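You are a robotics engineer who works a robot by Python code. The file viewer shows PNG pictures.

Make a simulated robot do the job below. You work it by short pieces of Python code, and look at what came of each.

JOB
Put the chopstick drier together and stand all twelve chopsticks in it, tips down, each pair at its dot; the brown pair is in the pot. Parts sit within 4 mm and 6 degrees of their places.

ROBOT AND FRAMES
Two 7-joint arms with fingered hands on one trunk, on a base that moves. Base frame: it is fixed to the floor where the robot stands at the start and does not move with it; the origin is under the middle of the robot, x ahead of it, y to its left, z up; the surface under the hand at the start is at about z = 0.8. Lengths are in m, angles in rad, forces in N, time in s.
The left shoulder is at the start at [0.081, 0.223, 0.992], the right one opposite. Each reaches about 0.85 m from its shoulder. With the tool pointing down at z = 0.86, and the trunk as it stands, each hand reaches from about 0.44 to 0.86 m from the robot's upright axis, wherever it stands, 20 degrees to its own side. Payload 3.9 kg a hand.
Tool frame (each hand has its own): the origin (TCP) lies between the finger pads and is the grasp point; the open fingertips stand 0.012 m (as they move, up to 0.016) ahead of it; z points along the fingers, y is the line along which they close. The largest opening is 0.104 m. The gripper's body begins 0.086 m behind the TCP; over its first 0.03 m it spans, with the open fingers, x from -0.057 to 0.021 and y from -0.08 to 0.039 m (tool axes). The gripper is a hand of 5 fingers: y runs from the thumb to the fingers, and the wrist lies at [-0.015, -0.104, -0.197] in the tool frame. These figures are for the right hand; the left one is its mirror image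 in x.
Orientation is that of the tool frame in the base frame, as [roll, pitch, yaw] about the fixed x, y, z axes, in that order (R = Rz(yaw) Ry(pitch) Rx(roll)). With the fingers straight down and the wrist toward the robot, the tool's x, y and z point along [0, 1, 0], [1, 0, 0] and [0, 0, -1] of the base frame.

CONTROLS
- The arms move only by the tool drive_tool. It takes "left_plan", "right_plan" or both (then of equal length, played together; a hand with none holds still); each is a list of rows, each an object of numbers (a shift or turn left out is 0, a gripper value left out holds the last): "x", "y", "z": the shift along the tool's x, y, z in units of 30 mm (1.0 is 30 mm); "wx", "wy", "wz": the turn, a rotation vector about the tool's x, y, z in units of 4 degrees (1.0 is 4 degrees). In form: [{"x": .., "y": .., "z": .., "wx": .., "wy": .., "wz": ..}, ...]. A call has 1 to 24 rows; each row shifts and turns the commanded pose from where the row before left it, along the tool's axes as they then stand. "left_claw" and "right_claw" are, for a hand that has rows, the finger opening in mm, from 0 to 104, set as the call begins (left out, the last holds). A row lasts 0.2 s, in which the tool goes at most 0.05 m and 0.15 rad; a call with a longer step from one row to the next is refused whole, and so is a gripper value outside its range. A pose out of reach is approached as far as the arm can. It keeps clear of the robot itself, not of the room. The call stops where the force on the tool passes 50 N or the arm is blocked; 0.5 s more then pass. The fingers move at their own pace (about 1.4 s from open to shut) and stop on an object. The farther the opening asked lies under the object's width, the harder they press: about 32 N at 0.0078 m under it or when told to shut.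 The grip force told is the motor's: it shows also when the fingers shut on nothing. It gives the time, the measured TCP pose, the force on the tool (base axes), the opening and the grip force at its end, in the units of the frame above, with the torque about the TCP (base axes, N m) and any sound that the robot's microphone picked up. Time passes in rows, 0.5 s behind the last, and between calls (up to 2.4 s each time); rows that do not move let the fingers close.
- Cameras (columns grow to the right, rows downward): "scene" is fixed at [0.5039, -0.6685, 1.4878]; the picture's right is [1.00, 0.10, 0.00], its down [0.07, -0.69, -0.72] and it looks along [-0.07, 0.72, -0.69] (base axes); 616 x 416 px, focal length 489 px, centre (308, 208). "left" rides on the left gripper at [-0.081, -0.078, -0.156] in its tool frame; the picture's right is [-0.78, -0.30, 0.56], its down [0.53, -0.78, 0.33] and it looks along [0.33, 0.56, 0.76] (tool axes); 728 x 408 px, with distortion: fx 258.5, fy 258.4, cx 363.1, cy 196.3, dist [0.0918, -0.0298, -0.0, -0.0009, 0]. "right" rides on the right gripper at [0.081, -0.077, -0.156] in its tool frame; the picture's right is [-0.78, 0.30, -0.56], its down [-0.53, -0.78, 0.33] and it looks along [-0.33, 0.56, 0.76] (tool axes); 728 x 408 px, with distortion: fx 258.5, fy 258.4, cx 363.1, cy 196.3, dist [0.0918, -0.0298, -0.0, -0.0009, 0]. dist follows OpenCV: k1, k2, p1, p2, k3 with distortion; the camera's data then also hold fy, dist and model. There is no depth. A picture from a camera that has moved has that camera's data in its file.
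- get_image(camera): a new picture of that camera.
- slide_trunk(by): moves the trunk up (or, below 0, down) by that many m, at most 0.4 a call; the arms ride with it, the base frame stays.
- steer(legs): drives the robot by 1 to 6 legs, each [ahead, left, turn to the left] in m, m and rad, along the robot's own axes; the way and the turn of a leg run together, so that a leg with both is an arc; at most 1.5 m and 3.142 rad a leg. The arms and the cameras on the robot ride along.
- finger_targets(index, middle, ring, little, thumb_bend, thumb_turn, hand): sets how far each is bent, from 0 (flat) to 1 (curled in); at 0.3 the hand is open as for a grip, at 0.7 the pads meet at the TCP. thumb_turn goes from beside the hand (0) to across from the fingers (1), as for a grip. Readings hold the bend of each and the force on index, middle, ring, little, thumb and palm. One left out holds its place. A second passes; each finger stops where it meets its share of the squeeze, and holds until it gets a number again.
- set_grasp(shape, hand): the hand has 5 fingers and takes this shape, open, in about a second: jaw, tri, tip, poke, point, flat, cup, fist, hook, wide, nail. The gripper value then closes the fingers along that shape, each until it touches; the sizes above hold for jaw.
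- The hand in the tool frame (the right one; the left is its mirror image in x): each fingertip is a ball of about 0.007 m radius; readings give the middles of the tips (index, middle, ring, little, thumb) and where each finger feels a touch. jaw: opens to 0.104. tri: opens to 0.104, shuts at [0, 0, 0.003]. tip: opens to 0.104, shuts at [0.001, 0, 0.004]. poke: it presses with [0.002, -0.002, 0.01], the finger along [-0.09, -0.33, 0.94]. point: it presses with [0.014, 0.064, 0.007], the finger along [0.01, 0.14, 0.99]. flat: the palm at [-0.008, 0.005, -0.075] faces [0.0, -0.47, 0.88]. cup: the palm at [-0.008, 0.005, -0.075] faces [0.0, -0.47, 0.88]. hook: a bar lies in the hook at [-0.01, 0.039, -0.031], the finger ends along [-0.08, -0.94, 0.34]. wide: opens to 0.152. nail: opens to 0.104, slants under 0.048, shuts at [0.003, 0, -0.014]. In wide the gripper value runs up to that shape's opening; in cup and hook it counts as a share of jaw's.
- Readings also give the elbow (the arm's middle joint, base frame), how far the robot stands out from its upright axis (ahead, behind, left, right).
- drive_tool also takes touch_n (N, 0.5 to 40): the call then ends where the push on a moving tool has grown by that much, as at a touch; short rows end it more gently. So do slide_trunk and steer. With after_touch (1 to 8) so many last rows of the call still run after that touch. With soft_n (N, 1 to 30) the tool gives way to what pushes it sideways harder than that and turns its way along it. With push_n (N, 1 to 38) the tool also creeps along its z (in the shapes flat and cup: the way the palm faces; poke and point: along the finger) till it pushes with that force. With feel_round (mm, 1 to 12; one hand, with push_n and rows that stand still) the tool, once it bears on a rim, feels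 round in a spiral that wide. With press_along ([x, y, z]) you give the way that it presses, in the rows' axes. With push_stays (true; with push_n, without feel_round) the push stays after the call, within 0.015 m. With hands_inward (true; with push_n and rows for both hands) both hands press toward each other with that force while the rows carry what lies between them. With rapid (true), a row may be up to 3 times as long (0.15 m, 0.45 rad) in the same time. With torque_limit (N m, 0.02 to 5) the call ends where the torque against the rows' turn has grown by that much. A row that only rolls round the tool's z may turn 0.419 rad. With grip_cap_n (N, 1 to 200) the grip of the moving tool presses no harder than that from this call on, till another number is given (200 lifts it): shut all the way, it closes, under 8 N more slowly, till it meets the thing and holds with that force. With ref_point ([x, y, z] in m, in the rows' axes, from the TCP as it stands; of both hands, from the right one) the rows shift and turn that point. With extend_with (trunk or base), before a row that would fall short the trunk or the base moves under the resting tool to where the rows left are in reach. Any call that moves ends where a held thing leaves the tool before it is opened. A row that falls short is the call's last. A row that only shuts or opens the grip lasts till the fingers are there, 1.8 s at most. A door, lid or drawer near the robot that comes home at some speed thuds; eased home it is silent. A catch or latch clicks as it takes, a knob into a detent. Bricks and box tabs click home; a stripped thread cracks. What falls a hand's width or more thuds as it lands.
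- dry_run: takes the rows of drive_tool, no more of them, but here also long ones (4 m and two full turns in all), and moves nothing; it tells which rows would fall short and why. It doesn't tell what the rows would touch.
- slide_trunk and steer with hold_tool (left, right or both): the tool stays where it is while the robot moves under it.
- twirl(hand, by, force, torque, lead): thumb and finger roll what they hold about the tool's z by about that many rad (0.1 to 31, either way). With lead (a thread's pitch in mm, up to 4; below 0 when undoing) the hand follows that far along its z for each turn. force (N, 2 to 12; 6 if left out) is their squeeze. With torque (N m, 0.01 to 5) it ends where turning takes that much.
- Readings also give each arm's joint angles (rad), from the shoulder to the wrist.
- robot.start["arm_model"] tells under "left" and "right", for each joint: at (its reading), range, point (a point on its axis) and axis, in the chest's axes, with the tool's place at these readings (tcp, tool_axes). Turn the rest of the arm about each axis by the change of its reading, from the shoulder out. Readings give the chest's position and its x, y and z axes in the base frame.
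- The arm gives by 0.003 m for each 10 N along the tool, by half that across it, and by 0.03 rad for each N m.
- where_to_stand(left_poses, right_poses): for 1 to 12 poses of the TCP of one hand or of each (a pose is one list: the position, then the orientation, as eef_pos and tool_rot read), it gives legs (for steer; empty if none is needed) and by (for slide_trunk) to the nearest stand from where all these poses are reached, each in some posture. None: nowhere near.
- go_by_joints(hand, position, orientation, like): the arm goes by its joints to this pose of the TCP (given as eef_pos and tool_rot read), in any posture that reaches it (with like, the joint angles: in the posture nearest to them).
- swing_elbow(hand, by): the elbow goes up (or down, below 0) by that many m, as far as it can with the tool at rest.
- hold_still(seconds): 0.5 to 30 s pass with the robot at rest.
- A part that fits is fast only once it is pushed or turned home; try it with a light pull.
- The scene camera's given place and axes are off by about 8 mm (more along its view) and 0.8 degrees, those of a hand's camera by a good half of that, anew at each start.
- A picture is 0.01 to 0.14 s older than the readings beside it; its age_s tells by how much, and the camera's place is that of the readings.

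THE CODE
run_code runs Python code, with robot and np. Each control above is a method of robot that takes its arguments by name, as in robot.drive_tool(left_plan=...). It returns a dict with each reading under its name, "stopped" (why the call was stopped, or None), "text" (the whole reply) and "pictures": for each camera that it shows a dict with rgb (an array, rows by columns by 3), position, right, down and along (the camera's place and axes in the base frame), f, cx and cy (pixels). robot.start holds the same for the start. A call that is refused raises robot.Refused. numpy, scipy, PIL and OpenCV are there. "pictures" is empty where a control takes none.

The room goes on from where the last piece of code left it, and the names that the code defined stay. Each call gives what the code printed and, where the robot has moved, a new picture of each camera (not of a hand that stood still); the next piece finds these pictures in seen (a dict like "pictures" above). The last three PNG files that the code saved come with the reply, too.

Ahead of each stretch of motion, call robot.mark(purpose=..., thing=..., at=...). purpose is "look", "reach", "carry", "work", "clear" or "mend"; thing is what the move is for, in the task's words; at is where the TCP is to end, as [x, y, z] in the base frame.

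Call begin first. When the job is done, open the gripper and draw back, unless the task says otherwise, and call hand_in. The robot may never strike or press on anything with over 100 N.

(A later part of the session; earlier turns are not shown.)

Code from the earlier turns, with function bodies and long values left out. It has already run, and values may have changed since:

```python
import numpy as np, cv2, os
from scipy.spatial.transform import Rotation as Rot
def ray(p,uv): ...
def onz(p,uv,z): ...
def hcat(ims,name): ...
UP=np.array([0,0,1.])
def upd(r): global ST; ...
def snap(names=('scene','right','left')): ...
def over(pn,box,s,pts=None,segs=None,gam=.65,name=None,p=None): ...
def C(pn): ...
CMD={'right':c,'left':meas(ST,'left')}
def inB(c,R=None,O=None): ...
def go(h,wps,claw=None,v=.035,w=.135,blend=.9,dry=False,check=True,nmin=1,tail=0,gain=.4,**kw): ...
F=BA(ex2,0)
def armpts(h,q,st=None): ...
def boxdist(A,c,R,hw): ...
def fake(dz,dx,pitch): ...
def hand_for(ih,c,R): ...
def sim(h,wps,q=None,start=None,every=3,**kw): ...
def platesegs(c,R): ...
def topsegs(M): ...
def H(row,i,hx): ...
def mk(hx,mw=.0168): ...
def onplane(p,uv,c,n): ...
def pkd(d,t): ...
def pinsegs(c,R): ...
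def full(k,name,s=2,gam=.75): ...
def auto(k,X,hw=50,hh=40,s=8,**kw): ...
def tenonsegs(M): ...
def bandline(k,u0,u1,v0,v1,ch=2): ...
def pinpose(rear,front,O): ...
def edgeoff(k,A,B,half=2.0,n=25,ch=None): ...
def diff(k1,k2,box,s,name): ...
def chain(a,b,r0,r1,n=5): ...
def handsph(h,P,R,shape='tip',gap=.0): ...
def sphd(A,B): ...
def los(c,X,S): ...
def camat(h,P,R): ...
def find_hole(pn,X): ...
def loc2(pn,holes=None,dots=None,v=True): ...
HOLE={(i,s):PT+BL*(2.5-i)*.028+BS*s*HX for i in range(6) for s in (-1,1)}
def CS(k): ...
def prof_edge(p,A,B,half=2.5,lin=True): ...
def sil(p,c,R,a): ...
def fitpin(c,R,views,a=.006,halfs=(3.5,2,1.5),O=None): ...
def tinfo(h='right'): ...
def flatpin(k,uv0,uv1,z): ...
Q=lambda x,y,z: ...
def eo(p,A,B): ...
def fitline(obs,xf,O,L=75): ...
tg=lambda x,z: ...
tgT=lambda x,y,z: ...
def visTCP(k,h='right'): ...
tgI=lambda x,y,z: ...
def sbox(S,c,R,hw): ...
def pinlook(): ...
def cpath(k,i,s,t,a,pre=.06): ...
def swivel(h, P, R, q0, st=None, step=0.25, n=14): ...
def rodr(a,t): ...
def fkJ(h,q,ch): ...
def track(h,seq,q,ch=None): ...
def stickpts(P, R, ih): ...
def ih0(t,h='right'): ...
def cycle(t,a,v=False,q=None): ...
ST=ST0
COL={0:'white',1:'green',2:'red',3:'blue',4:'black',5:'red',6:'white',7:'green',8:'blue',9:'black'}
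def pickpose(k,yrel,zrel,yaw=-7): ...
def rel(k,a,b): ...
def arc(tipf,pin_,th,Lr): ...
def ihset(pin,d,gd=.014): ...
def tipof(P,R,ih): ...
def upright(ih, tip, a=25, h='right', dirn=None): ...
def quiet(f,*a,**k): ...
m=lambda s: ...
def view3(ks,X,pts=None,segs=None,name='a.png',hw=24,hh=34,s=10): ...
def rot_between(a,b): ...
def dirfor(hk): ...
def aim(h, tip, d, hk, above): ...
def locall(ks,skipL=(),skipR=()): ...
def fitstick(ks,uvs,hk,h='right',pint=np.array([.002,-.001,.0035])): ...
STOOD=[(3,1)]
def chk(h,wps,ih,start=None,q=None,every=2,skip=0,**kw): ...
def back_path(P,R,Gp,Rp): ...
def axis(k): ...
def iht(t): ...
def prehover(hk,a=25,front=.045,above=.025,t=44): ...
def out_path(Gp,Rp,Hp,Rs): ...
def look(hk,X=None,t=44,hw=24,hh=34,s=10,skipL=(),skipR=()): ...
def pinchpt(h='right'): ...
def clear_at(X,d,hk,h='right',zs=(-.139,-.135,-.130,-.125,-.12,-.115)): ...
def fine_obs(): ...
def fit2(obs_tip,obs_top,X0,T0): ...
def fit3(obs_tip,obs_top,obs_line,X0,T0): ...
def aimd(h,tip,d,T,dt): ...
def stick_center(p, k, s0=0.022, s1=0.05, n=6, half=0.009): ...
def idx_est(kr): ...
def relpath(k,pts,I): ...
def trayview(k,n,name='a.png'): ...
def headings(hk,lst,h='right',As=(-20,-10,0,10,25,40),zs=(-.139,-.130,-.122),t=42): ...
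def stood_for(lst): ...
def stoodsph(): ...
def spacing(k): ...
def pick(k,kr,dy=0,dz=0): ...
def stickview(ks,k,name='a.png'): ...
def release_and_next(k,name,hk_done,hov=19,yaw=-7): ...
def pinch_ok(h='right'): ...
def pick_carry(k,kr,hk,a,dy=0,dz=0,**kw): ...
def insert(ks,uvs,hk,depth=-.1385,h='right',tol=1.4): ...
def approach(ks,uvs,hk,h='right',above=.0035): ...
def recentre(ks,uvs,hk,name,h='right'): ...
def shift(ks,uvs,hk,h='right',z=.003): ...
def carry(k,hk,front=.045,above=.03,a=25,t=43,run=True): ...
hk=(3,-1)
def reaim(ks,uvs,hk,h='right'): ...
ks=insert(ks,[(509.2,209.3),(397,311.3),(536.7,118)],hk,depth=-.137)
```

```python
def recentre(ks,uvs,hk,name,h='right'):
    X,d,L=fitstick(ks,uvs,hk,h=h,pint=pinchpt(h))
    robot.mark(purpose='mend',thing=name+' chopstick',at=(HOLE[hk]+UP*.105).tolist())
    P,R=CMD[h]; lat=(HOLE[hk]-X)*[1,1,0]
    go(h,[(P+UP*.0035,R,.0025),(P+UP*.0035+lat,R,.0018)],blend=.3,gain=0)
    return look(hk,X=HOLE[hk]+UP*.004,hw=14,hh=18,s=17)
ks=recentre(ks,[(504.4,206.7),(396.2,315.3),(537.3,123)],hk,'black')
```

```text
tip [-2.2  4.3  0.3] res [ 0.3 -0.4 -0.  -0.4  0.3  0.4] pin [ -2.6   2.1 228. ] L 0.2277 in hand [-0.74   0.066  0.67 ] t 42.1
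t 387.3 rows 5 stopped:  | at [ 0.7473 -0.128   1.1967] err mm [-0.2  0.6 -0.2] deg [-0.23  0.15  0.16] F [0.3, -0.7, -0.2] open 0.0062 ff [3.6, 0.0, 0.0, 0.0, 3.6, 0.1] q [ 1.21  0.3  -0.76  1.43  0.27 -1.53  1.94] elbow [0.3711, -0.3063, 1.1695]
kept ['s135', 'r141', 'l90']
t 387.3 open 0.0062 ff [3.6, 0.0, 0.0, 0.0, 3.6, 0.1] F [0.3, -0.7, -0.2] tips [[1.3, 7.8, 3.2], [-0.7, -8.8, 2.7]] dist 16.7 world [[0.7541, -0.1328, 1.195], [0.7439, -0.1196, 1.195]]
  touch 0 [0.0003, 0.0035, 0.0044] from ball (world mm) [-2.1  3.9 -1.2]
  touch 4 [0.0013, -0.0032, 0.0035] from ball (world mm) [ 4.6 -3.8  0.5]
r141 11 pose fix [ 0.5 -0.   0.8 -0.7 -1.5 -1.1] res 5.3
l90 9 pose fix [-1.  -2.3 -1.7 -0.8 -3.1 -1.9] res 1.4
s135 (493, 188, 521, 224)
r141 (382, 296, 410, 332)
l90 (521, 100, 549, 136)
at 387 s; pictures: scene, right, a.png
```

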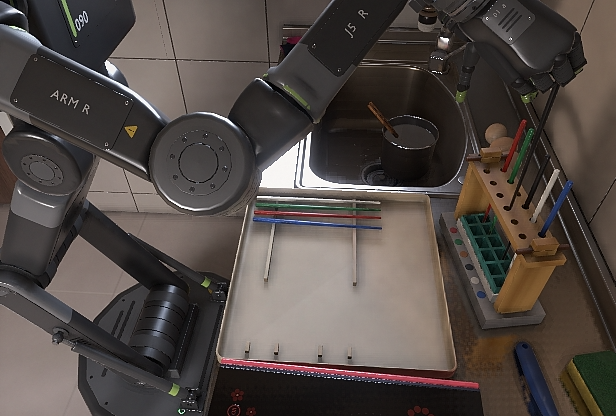

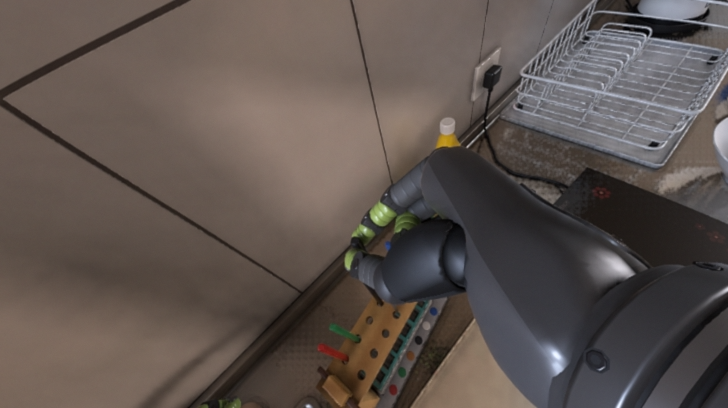

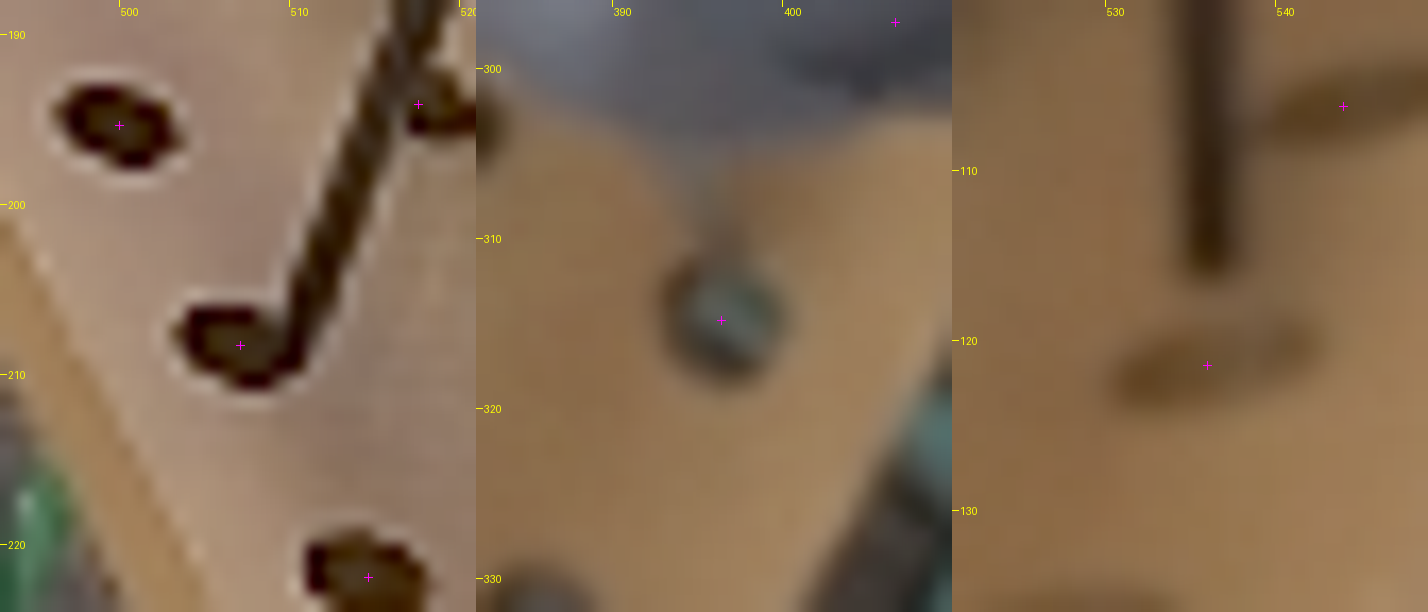

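```python
ks=shift(ks,[(509.8,209.3),(396.6,311.6),(536.2,116)],hk,z=.0035)
```

```text
tip [ 1.  -4.3  3.4] res [-0.2 -0.6  0.5 -0.5 -0.2  0.3] pin [ -0.6  -1.5 231. ] L 0.2277 in hand [-0.739  0.089  0.668] t 41.9
t 388.3 rows 3 stopped:  | at [ 0.7471 -0.1241  1.1973] err mm [1.4 0.5 0.3] deg [-0.23  0.15  0.16] F [0.0, 0.3, -0.3] open 0.0037 ff [3.2, 0.1, 0.0, 0.0, 3.2, 0.0] q [ 1.21  0.29 -0.77  1.44  0.26 -1.54  1.94] elbow [0.3717, -0.3049, 1.1672]
kept ['s136', 'r142', 'l91']
t 388.3 open 0.0037 ff [3.2, 0.1, 0.0, 0.0, 3.2, 0.0] F [0.0, 0.3, -0.3] tips [[1.7, 10.6, 4.7], [-0.9, -7.8, 3.2]] dist 18.6 world [[0.7565, -0.1305, 1.1947], [0.7444, -0.1164, 1.1951]]
  touch 0 [0.0006, 0.0033, 0.0036] from ball (world mm) [-5.1  5.4  0.4]
  touch 4 [0.0003, -0.0018, 0.0034] from ball (world mm) [ 4.  -4.6  0.3]
r142 11 pose fix [ 2.1  2.4  0.7 -2.7 -0.2 -0.6] res 5.5
l91 10 pose fix [-2.7 -6.  -5.  -1.1 -2.2 -1.2] res 8.9
s136 (493, 188, 521, 224)
r142 (383, 293, 411, 329)
l91 (521, 100, 549, 136)
at 388 s; pictures: scene, right, a.png
```

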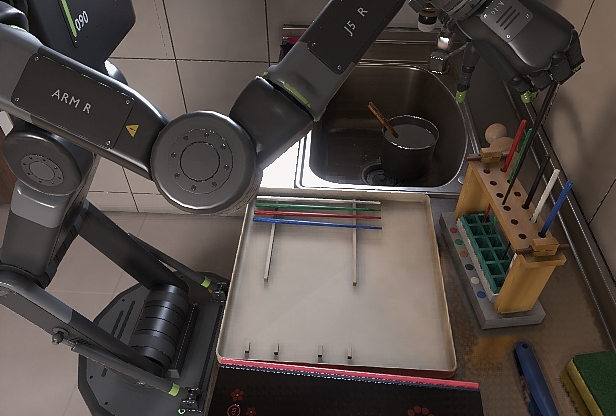

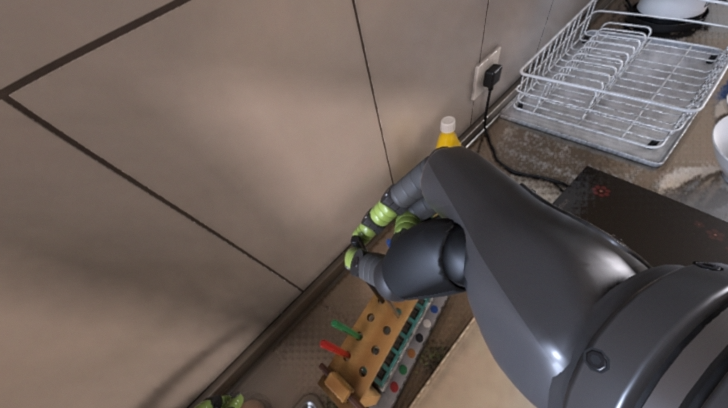

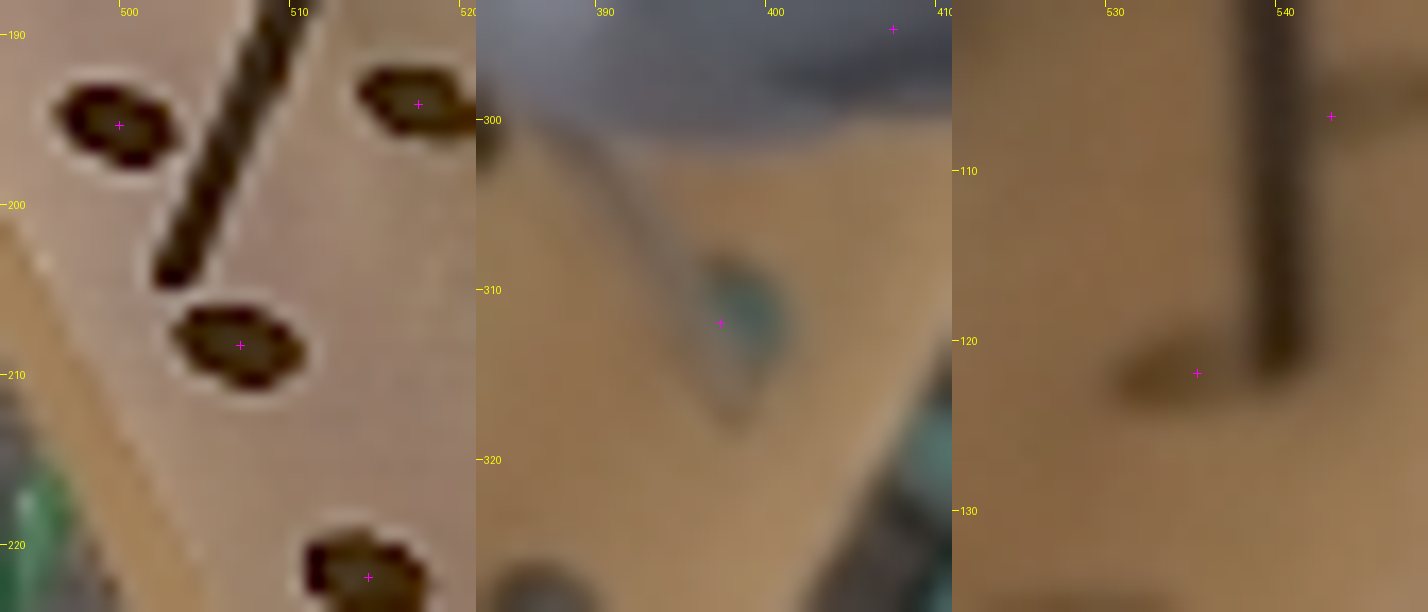

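```python
X,d,L=fitstick(ks,[(503.2,204.4),(398.1,318),(540.4,122)],hk,pint=pinchpt())
def tip_at(kr,uv,X):
    p=C(kr); v=ray(p,np.array(uv,float)); return p['position']+v*((X[2]-p['position'][2])/v[2])
Xm=tip_at(ks[1],(397.4,314.3),X); print(inB(Xm,O=HOLE[hk]))
def dip(X,d,hk,depth,h='right',lat=None,wait=3):
    P,R=CMD[h]; z=(X-HOLE[hk])[2]; lat=(HOLE[hk]-X)*[1,1,0] if lat is None else lat
    W3=aim(h,X,d,hk,depth+.008); W4=aim(h,X,d,hk,depth); assert sphd(handsph(h,*W4,gap=.017),stoodsph())>.004
    if np.linalg.norm(lat)>.0012: go(h,[(P+lat,R,.0015)],blend=.4,gain=0)
    P,R=CMD[h]; r=go(h,[(P-UP*(z+.008),R,.0035)],blend=.2,touch_n=2.0,gain=0)
    if not r['stopped'] and r[h+'_force'][2]<2:
        go(h,[(*W3,.018),(*W4,.007)],w=.04,blend=.7)
        ks=snap(); tinfo(h)
        a=over(ks[0],(440,110,600,330),4,p=CS(ks[0])); b=over(ks[2],(430,0,620,280),3) if h=='right' else full(ks[1],None,s=1); hcat([a,b],'a.png'); return ks
    return look(hk,X=HOLE[hk]+UP*.004,hw=14,hh=18,s=17)
robot.mark(purpose='carry',thing='black chopstick',at=(HOLE[hk]+UP*.09).tolist())
Pv,Rv=visTCP(ks[1]); dm=Xm-(Pv+Rv@pinchpt()); dm/=np.linalg.norm(dm)
ks=dip(Xm,dm,hk,-.137)
```

```text
tip [-5.5  5.8  3.3] res [-0.5 -0.1  0.1 -0.3 -0.2 -0. ] pin [ -0.1   0.9 230.8] L 0.2276 in hand [-0.753  0.046  0.657] t 41.1
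[-2.2  2.8  3.3]
t 389.5 rows 4 stopped:  | at [ 0.7476 -0.1257  1.1982] err mm [-0.8  1.1  1.2] deg [-0.23  0.15  0.16] F [-0.1, 0.3, -0.1] open 0.0034 ff [3.3, 0.0, 0.0, 0.0, 3.2, 0.0] q [ 1.21  0.3  -0.76  1.42  0.26 -1.53  1.94] elbow [0.3717, -0.3046, 1.1716]
t 390.8 rows 4 stopped: stopped in row 4 (right hand): the force on the tool changed by as much as was asked; the commanded pose now l | at [ 0.7497 -0.1263  1.1941] err mm [1.3 0.5 8.4] deg [-0.23  0.15  0.16] F [-0.7, -0.5, 1.1] open 0.0064 ff [3.6, 0.0, 0.1, 0.0, 3.6, 0.0] q [ 1.2   0.3  -0.76  1.42  0.26 -1.52  1.94] elbow [0.3707, -0.3043, 1.1662]
kept ['s137', 'r143', 'l92']
t 390.8 open 0.0064 ff [3.6, 0.0, 0.1, 0.0, 3.6, 0.0] F [-0.7, -0.5, 1.1] tips [[1.6, 8.4, 3.8], [0.2, -8.8, 1.6]] dist 17.4 world [[0.7574, -0.1313, 1.1921], [0.7462, -0.1181, 1.1938]]
  touch 0 [0.0011, 0.0036, 0.0041] from ball (world mm) [-2.6  4.1 -0.2]
  touch 4 [0.0016, -0.0024, 0.0028] from ball (world mm) [ 4.9 -4.5 -0.2]
r143 11 pose fix [ 1.4  2.6  0.2 -2.5 -1.5 -0.6] res 4.1
l92 9 pose fix [-1.1 -1.6 -1.6 -0.6 -2.8 -2.1] res 1.5
s137 (493, 188, 521, 224)
r143 (383, 296, 411, 332)
l92 (522, 100, 550, 136)
at 391 s; pictures: scene, right, a.png
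```

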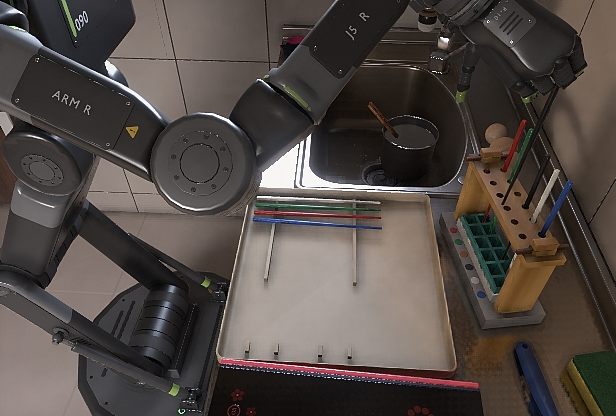

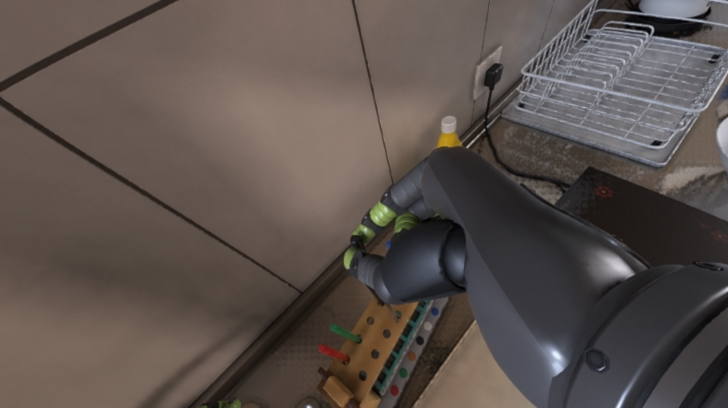

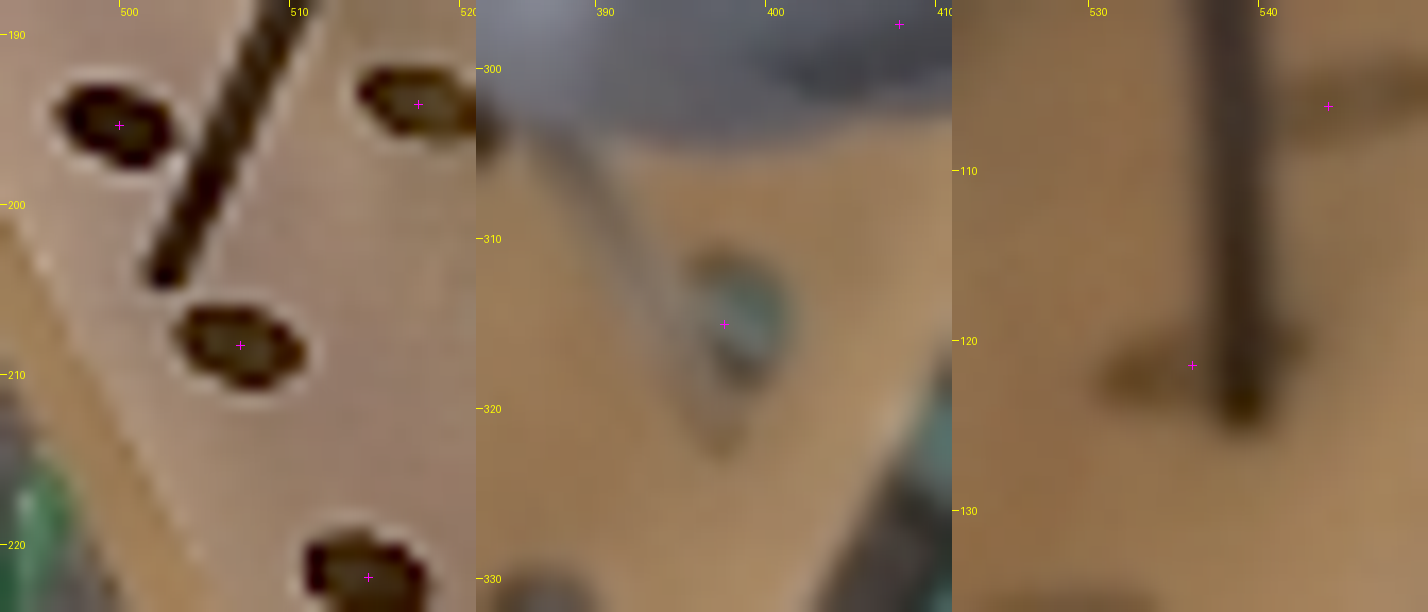

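```python
robot.mark(purpose='mend',thing='black chopstick',at=(HOLE[hk]+UP*.09).tolist())
P,R=CMD['right']; go('right',[(P+UP*.0045,R,.0025)],blend=.3,gain=0)
ims=[]
for i in range(4):
    k2=snap(['right']); ims.append(over(k2[0],(385,300,410,330),14)); T=np.array(ST['right_fingertips'])
    print(ST['time'],ST['right_finger forces'],ST['right_grasp_force'],ST['right_bend'],(T[[0,4]]*1e3).round(1).tolist())
    if i<3: upd(robot.hold_still(seconds=.5))
hcat(ims,'a.png')
```

```text
t 391.8 rows 3 stopped:  | at [ 0.7497 -0.1258  1.1972] err mm [ 1.3  1.  -1.4] deg [-0.23  0.15  0.16] F [1.3, -0.9, -0.1] open 0.0064 ff [3.4, 0.0, 0.0, 0.0, 3.5, 0.1] q [ 1.21  0.29 -0.76  1.42  0.26 -1.53  1.93] elbow [0.3728, -0.3034, 1.1677]
kept ['r144']
391.8 [3.4, 0.0, 0.0, 0.0, 3.5, 0.1] 4.2 [0.68, 0.98, 1.0, 1.0, 0.68, 1.0] [[1.6, 8.4, 3.8], [0.2, -8.8, 1.6]]
kept ['r145']
392.3 [3.2, 0.0, 0.0, 0.1, 3.3, 0.0] 3.7 [0.68, 0.98, 1.0, 1.0, 0.69, 1.0] [[1.6, 8.4, 3.8], [-1.3, -8.7, 3.5]]
kept ['r146']
392.8 [3.3, 0.0, 0.0, 0.0, 3.3, 0.0] 3.9 [0.68, 0.98, 1.0, 1.0, 0.69, 1.0] [[1.6, 8.4, 3.8], [-1.3, -8.7, 3.5]]
kept ['r147']
393.3 [3.3, 0.0, 0.1, 0.0, 3.3, 0.0] 3.9 [0.68, 0.98, 1.0, 1.0, 0.69, 1.0] [[1.6, 8.4, 3.8], [-1.3, -8.7, 3.5]]
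at 393 s; pictures: scene, right, a.png
```

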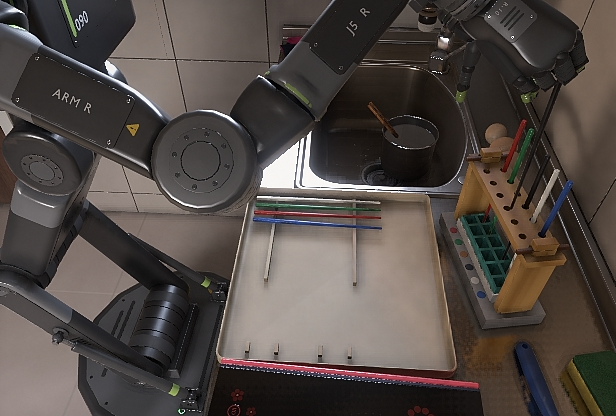

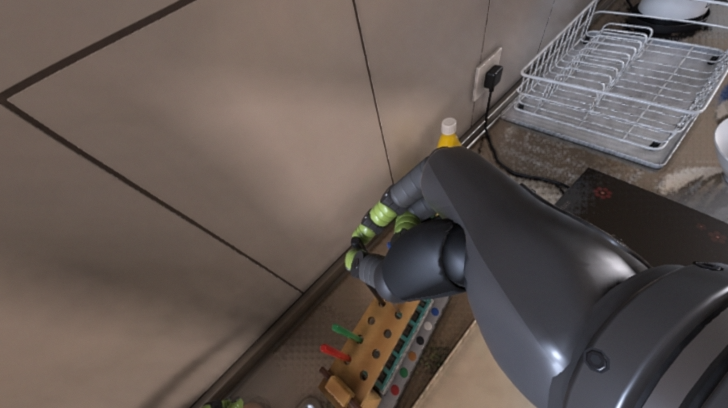

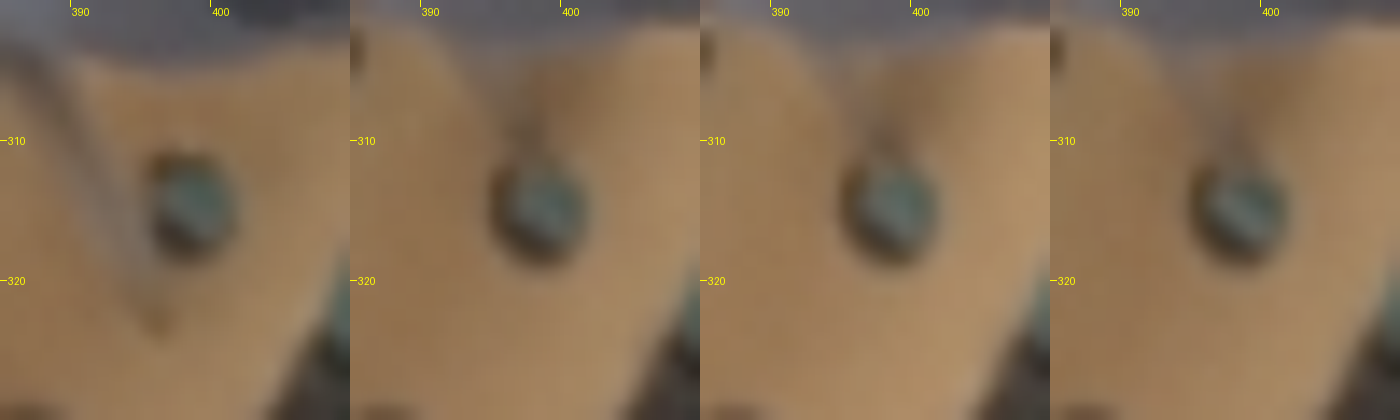

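```python
ks=snap(); locall(ks,STOOD+[hk],STOOD+[hk]); view3(ks,HOLE[hk]+UP*.004,pts=HOLE,hw=14,hh=18,s=17)
```

```text
kept ['s138', 'r148', 'l93']
r148 11 pose fix [-0.   0.6  0.4 -1.  -1.3 -1.7] res 5.0
l93 9 pose fix [-1.2 -2.8 -2.3 -0.8 -3.  -1.9] res 1.5
s138 (493, 188, 521, 224)
r148 (383, 296, 411, 332)
l93 (521, 100, 549, 136)
at 393 s; pictures: a.png
```

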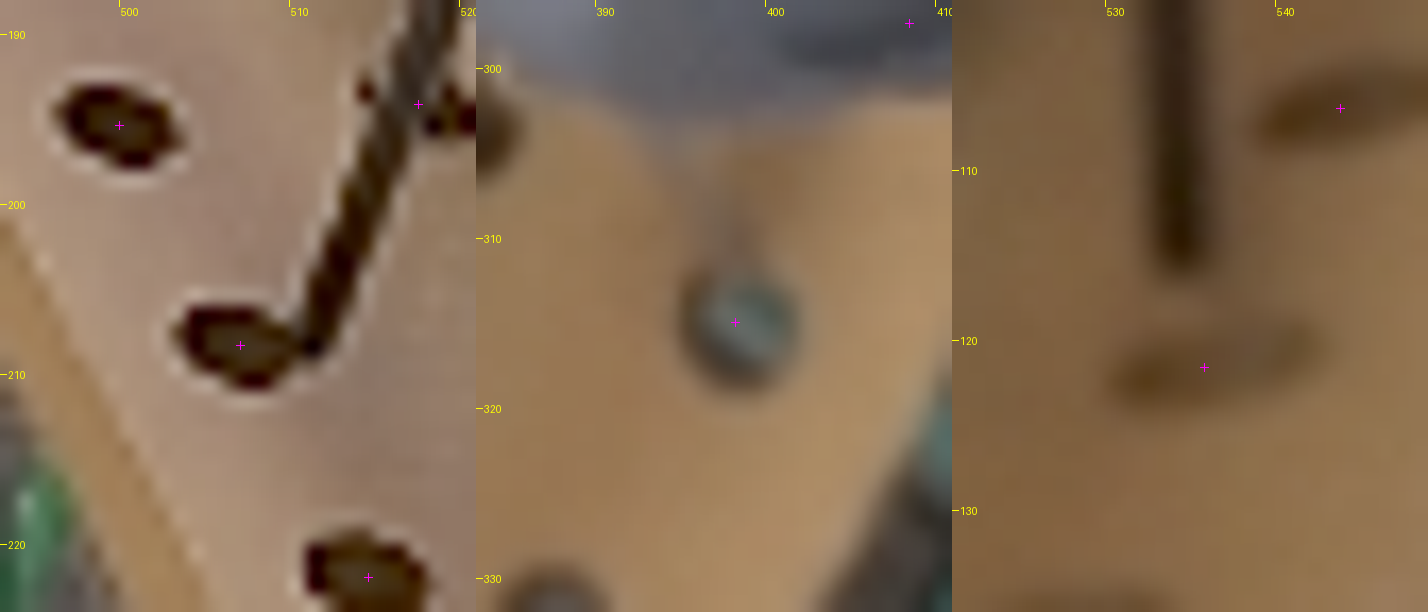

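```python
X,d,L=fitstick(ks,[(511,208.8),(398.4,311.5),(534.6,115.3)],hk,pint=pinchpt())
robot.mark(purpose='carry',thing='black chopstick',at=(HOLE[hk]+UP*.09).tolist())
def dip1(X,d,hk,depth,h='right',f=1.):
    P,R=CMD[h]; z=(X-HOLE[hk])[2]; lat=(HOLE[hk]-X)*[1,1,0]*f
    W3=aim(h,X,d,hk,depth+.008); W4=aim(h,X,d,hk,depth); assert sphd(handsph(h,*W4,gap=.017),stoodsph())>.004
    r=go(h,([(P+lat,R,.003)] if np.linalg.norm(lat)>.001 else [])+[(P+lat-UP*(z+.008),R,.004)],blend=.2,touch_n=2.0,gain=0)
    if not r['stopped'] and r[h+'_force'][2]<2:
        go(h,[(*W3,.018),(*W4,.007)],w=.04,blend=.7)
        ks=snap(); tinfo(h)
        a=over(ks[0],(440,110,600,330),4,p=CS(ks[0])); b=over(ks[2],(430,0,620,280),3) if h=='right' else full(ks[1],None,s=1); hcat([a,b],'a.png'); return ks
    return look(hk,X=HOLE[hk]+UP*.004,hw=14,hh=18,s=17)
ks=dip1(X,d,hk,-.137,f=.72)
```

```text
tip [ 2.  -4.4  4.3] res [-0.5 -0.5 -0.  -0.9  0.1  0.4] pin [  2.1  -0.3 230. ] L 0.2257 in hand [-0.745  0.091  0.66 ] t 41.3
t 394.8 rows 5 stopped: stopped in row 5 (right hand): the force on the tool changed by as much as was asked; the commanded pose now l | at [ 0.7452 -0.1235  1.1929] err mm [-1.2  0.5  6.6] deg [-0.23  0.15  0.16] F [-0.6, -1.4, -0.2] open 0.0053 ff [2.5, 0.0, 0.0, 0.1, 2.3, 0.0] q [ 1.2   0.29 -0.76  1.43  0.25 -1.53  1.94] elbow [0.3733, -0.3016, 1.1638]
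kept ['s139', 'r149', 'l94']
t 394.8 open 0.0053 ff [2.5, 0.0, 0.0, 0.1, 2.3, 0.0] F [-0.6, -1.4, -0.2] tips [[0.6, 7.4, 3.1], [0.6, -7.8, 2.2]] dist 15.2 world [[0.7513, -0.1283, 1.1907], [0.7428, -0.1157, 1.1925]]
  touch 0 [0.0008, 0.0038, 0.0025] from ball (world mm) [-2.1  2.9  0.8]
  touch 4 [0.0011, -0.003, 0.0032] from ball (world mm) [ 3.4 -3.5 -0.6]
r149 11 pose fix [ 0.3  0.8  0.7 -0.6 -1.6 -0.7] res 8.0
l94 9 pose fix [-1.2 -2.  -1.2 -0.8 -2.9 -2. ] res 1.1
s139 (493, 188, 521, 224)
r149 (383, 293, 411, 329)
l94 (522, 100, 550, 136)
at 395 s; pictures: scene, right, a.png
```

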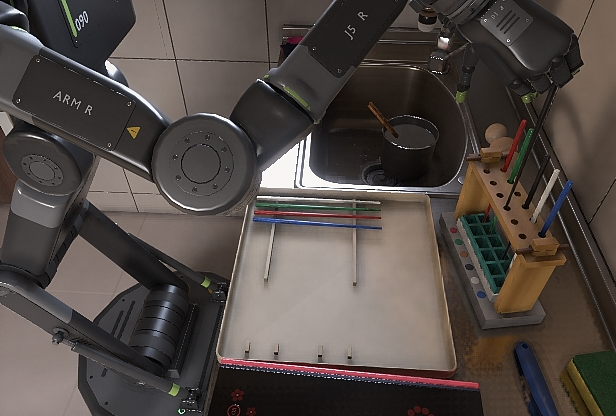

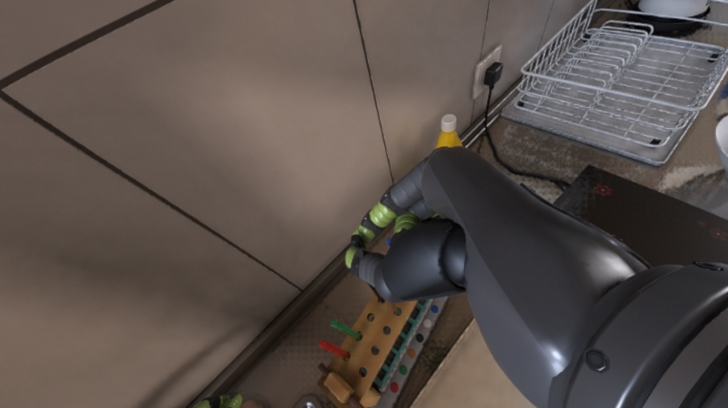

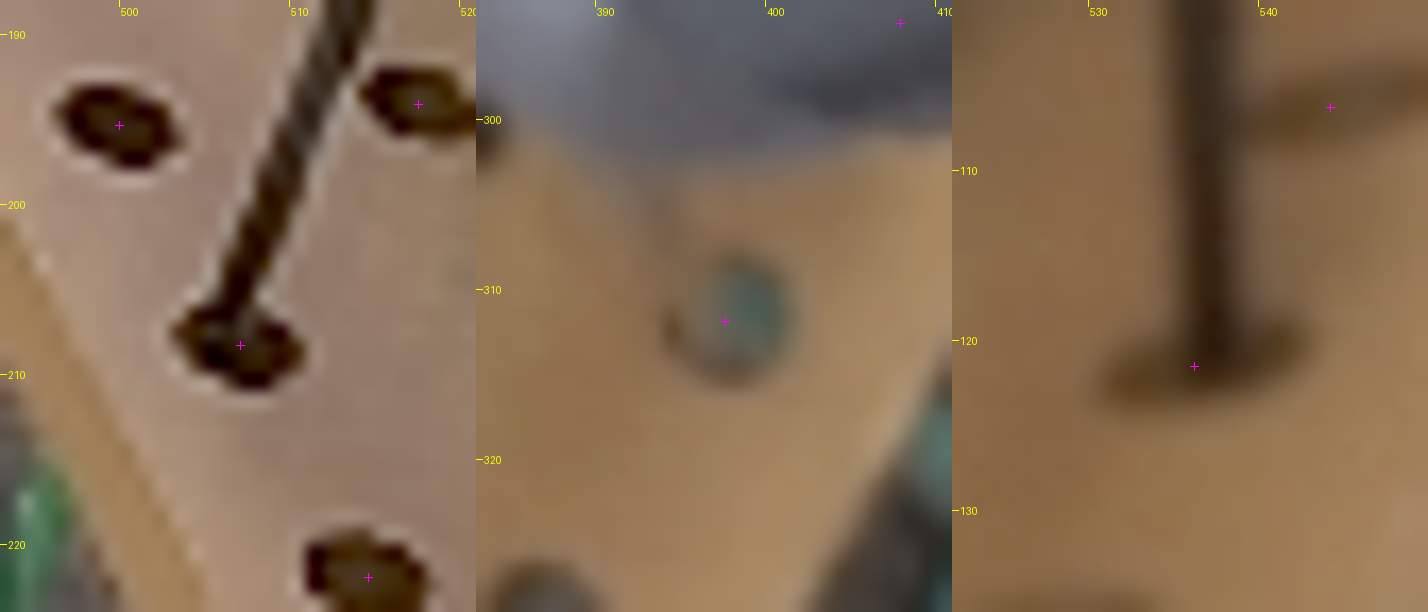

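```python
X,d,L=fitstick(ks,[(506.6,207.3),(397,313),(537.5,121.5)],hk,pint=pinchpt())
ks=dip1(X,d,hk,-.137,f=0)
```

```text
tip [-1.   1.4  1. ] res [-0.3 -0.1  0.7  0.1 -0.5 -0.1] pin [ -0.4   1.8 227.8] L 0.2267 in hand [-0.744  0.076  0.664] t 41.6
t 395.9 rows 3 stopped:  | at [ 0.7456 -0.1238  1.1853] err mm [-0.8  0.2  1.4] deg [-0.23  0.15  0.16] F [-0.8, -0.3, -0.7] open 0.0053 ff [2.4, 0.0, 0.0, 0.0, 2.3, 0.0] q [ 1.18  0.29 -0.76  1.44  0.24 -1.52  1.95] elbow [0.3682, -0.3039, 1.159]
t 398.2 rows 10 stopped:  | at [ 0.7469 -0.1251  1.0558] err mm [0.7 0.8 1. ] deg [ 0.08  0.06 -0.  ] F [0.8, -0.2, 0.7] open 0.0053 ff [2.3, 0.0, 0.0, 0.0, 2.4, 0.0] q [ 0.95  0.32 -0.82  1.42  0.1  -1.3   2.06] elbow [0.336, -0.315, 1.0941]
kept ['s140', 'r150', 'l95']
t 398.2 open 0.0053 ff [2.3, 0.0, 0.0, 0.0, 2.4, 0.0] F [0.8, -0.2, 0.7] tips [[0.6, 7.4, 3.1], [0.6, -7.8, 2.2]] dist 15.2 world [[0.753, -0.1299, 1.0537], [0.7445, -0.1173, 1.0554]]
  touch 0 [0.0011, 0.0039, 0.0033] from ball (world mm) [-1.4  3.2  0.5]
  touch 4 [0.0013, -0.0034, 0.003] from ball (world mm) [ 3.2 -3.2 -0.3]
at 398 s; pictures: scene, right, a.png
```

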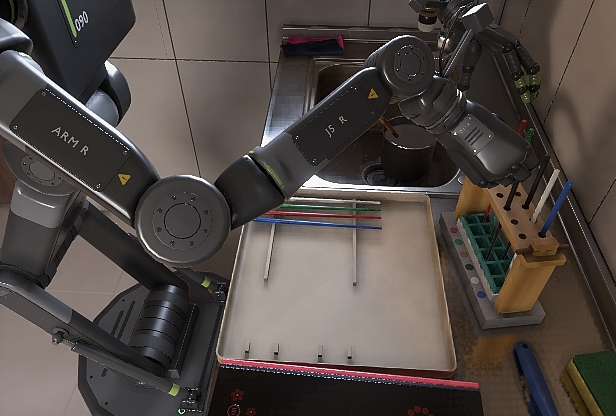

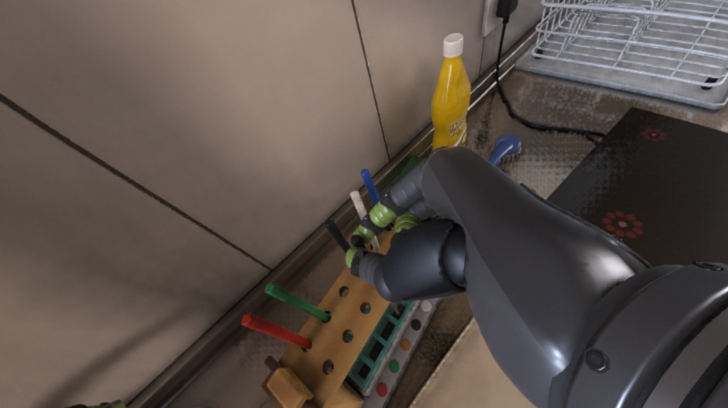

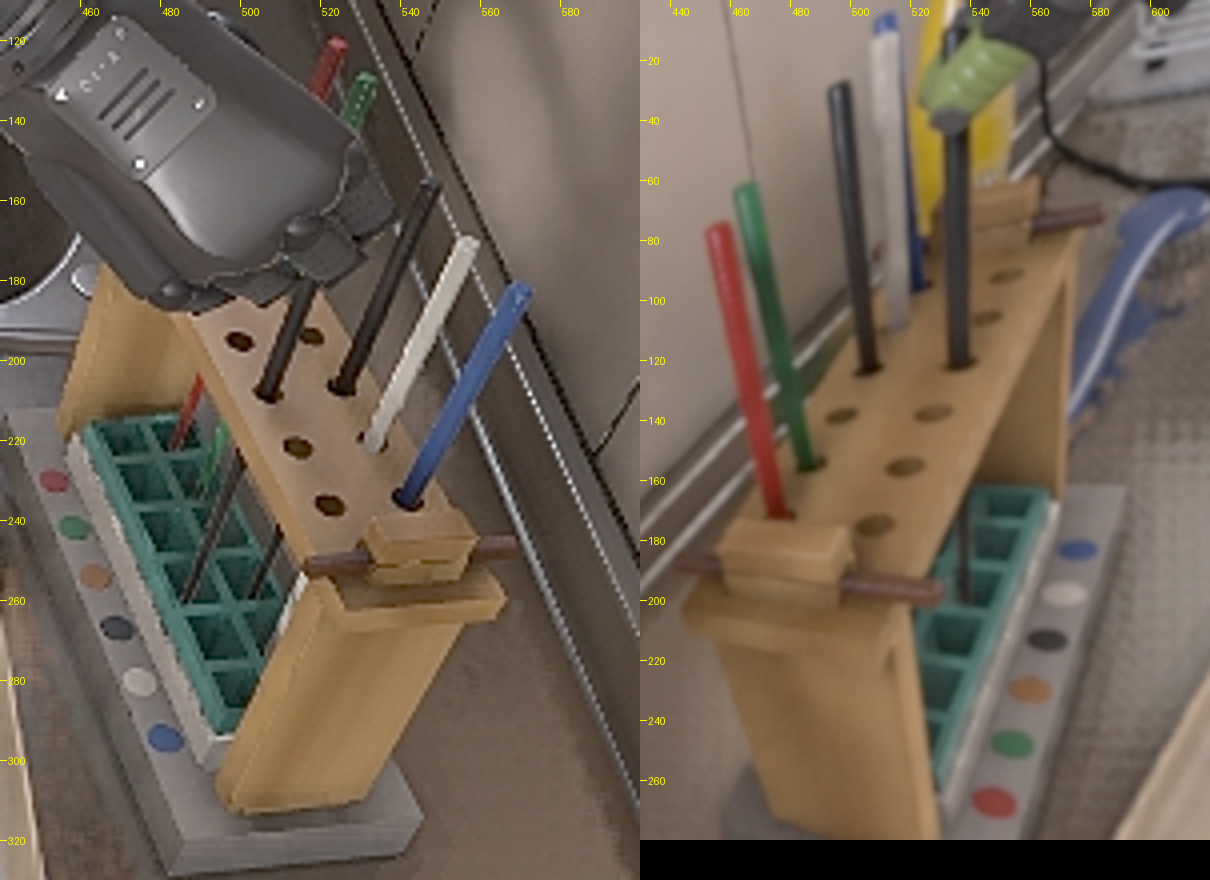

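```python
def carry(k,hk,front=.045,above=.03,a=25,t=43,run=True):
    Hp,Rs=prehover(hk,a=a,front=front,above=above,t=t); wps=out_path(*CMD['right'],Hp,Rs)
    chk('right',wps,iht(t),v=.047,w=.146,blend=.8,every=30); 
    if not run:
        chk('right',wps,iht(t+8),v=.047,w=.146,blend=.8,every=30); return
    robot.mark(purpose='carry',thing=COL[k]+' chopstick',at=(HOLE[hk]+UP*.09).tolist())
    go('right',wps,v=.047,w=.146,blend=.8)
    return look(hk,t=t,hw=30,hh=40,s=8)
ks=release_and_next(3,'black',(3,-1),yaw=-5.5)
```

```text
t 399.7 stopped: None open 0.015 grip 0.0 ff [0.0, 0.0, 0.1, 0.0, 0.1, 0.1] F [-0.1, 1.1, -0.2] 
  tips [[0.0006, 0.0144, 0.0036], [-0.0091, -0.0015, -0.05], [0.0, -0.0151, 0.0036]] {}
0 [ 0.744 -0.127  1.062] tip None [ 0.95  0.32 -0.81  1.43  0.1  -1.31  2.06] el [ 0.34 -0.31  1.1 ] e 0.000
23 [ 0.354 -0.052  0.839] tip None [ 0.81  0.76 -1.88  2.21 -0.33 -0.89  0.4 ] el [ 0.25 -0.43  1.09] e 0.000
rows 24 maxstep 0.15 err 0.000 {'hand-tray': -0.002, 'hand-hob': 0.231, 'hand-drier': 0.079, 'hand-tenL': 0.111, 'hand-tenR': 0.064, 'hand-other': 0.178, 'hand-stood': 0.009}
t 405.0 rows 24 stopped:  | at [ 0.3535 -0.0521  0.8405] err mm [-0.9 -0.2  1.4] deg [-0.03  0.01  0.26] F [0.0, 1.0, 0.0] open 0.015 ff [0.1, 0.0, 0.0, 0.1, 0.1, 0.0] q [ 0.82  0.76 -1.89  2.21 -0.32 -0.9   0.4 ] elbow [0.2496, -0.4337, 1.0915]
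kept ['s141', 'r151', 'l96']
t 405.0 open 0.015 ff [0.1, 0.0, 0.0, 0.1, 0.1, 0.0] F [0.0, 1.0, 0.0] tips [[0.6, 14.4, 3.6], [0.4, -15.3, 2.1]] dist 29.7 world [[0.3566, -0.0379, 0.8373], [0.3532, -0.0674, 0.8386]]
s141 (231, 184, 291, 256) 10
r151 (286, 190, 386, 280) 8
index (along,left,up): vis [14.5  7.5 20.5] read [15.4  8.2 20.5] cmd [15.9  8.3 19.7]
l96 9 pose fix [-1.1 -2.3 -1.7 -0.9 -3.  -1.8] res 1.1
at 405 s; pictures: scene, right, a.png, b.png
```

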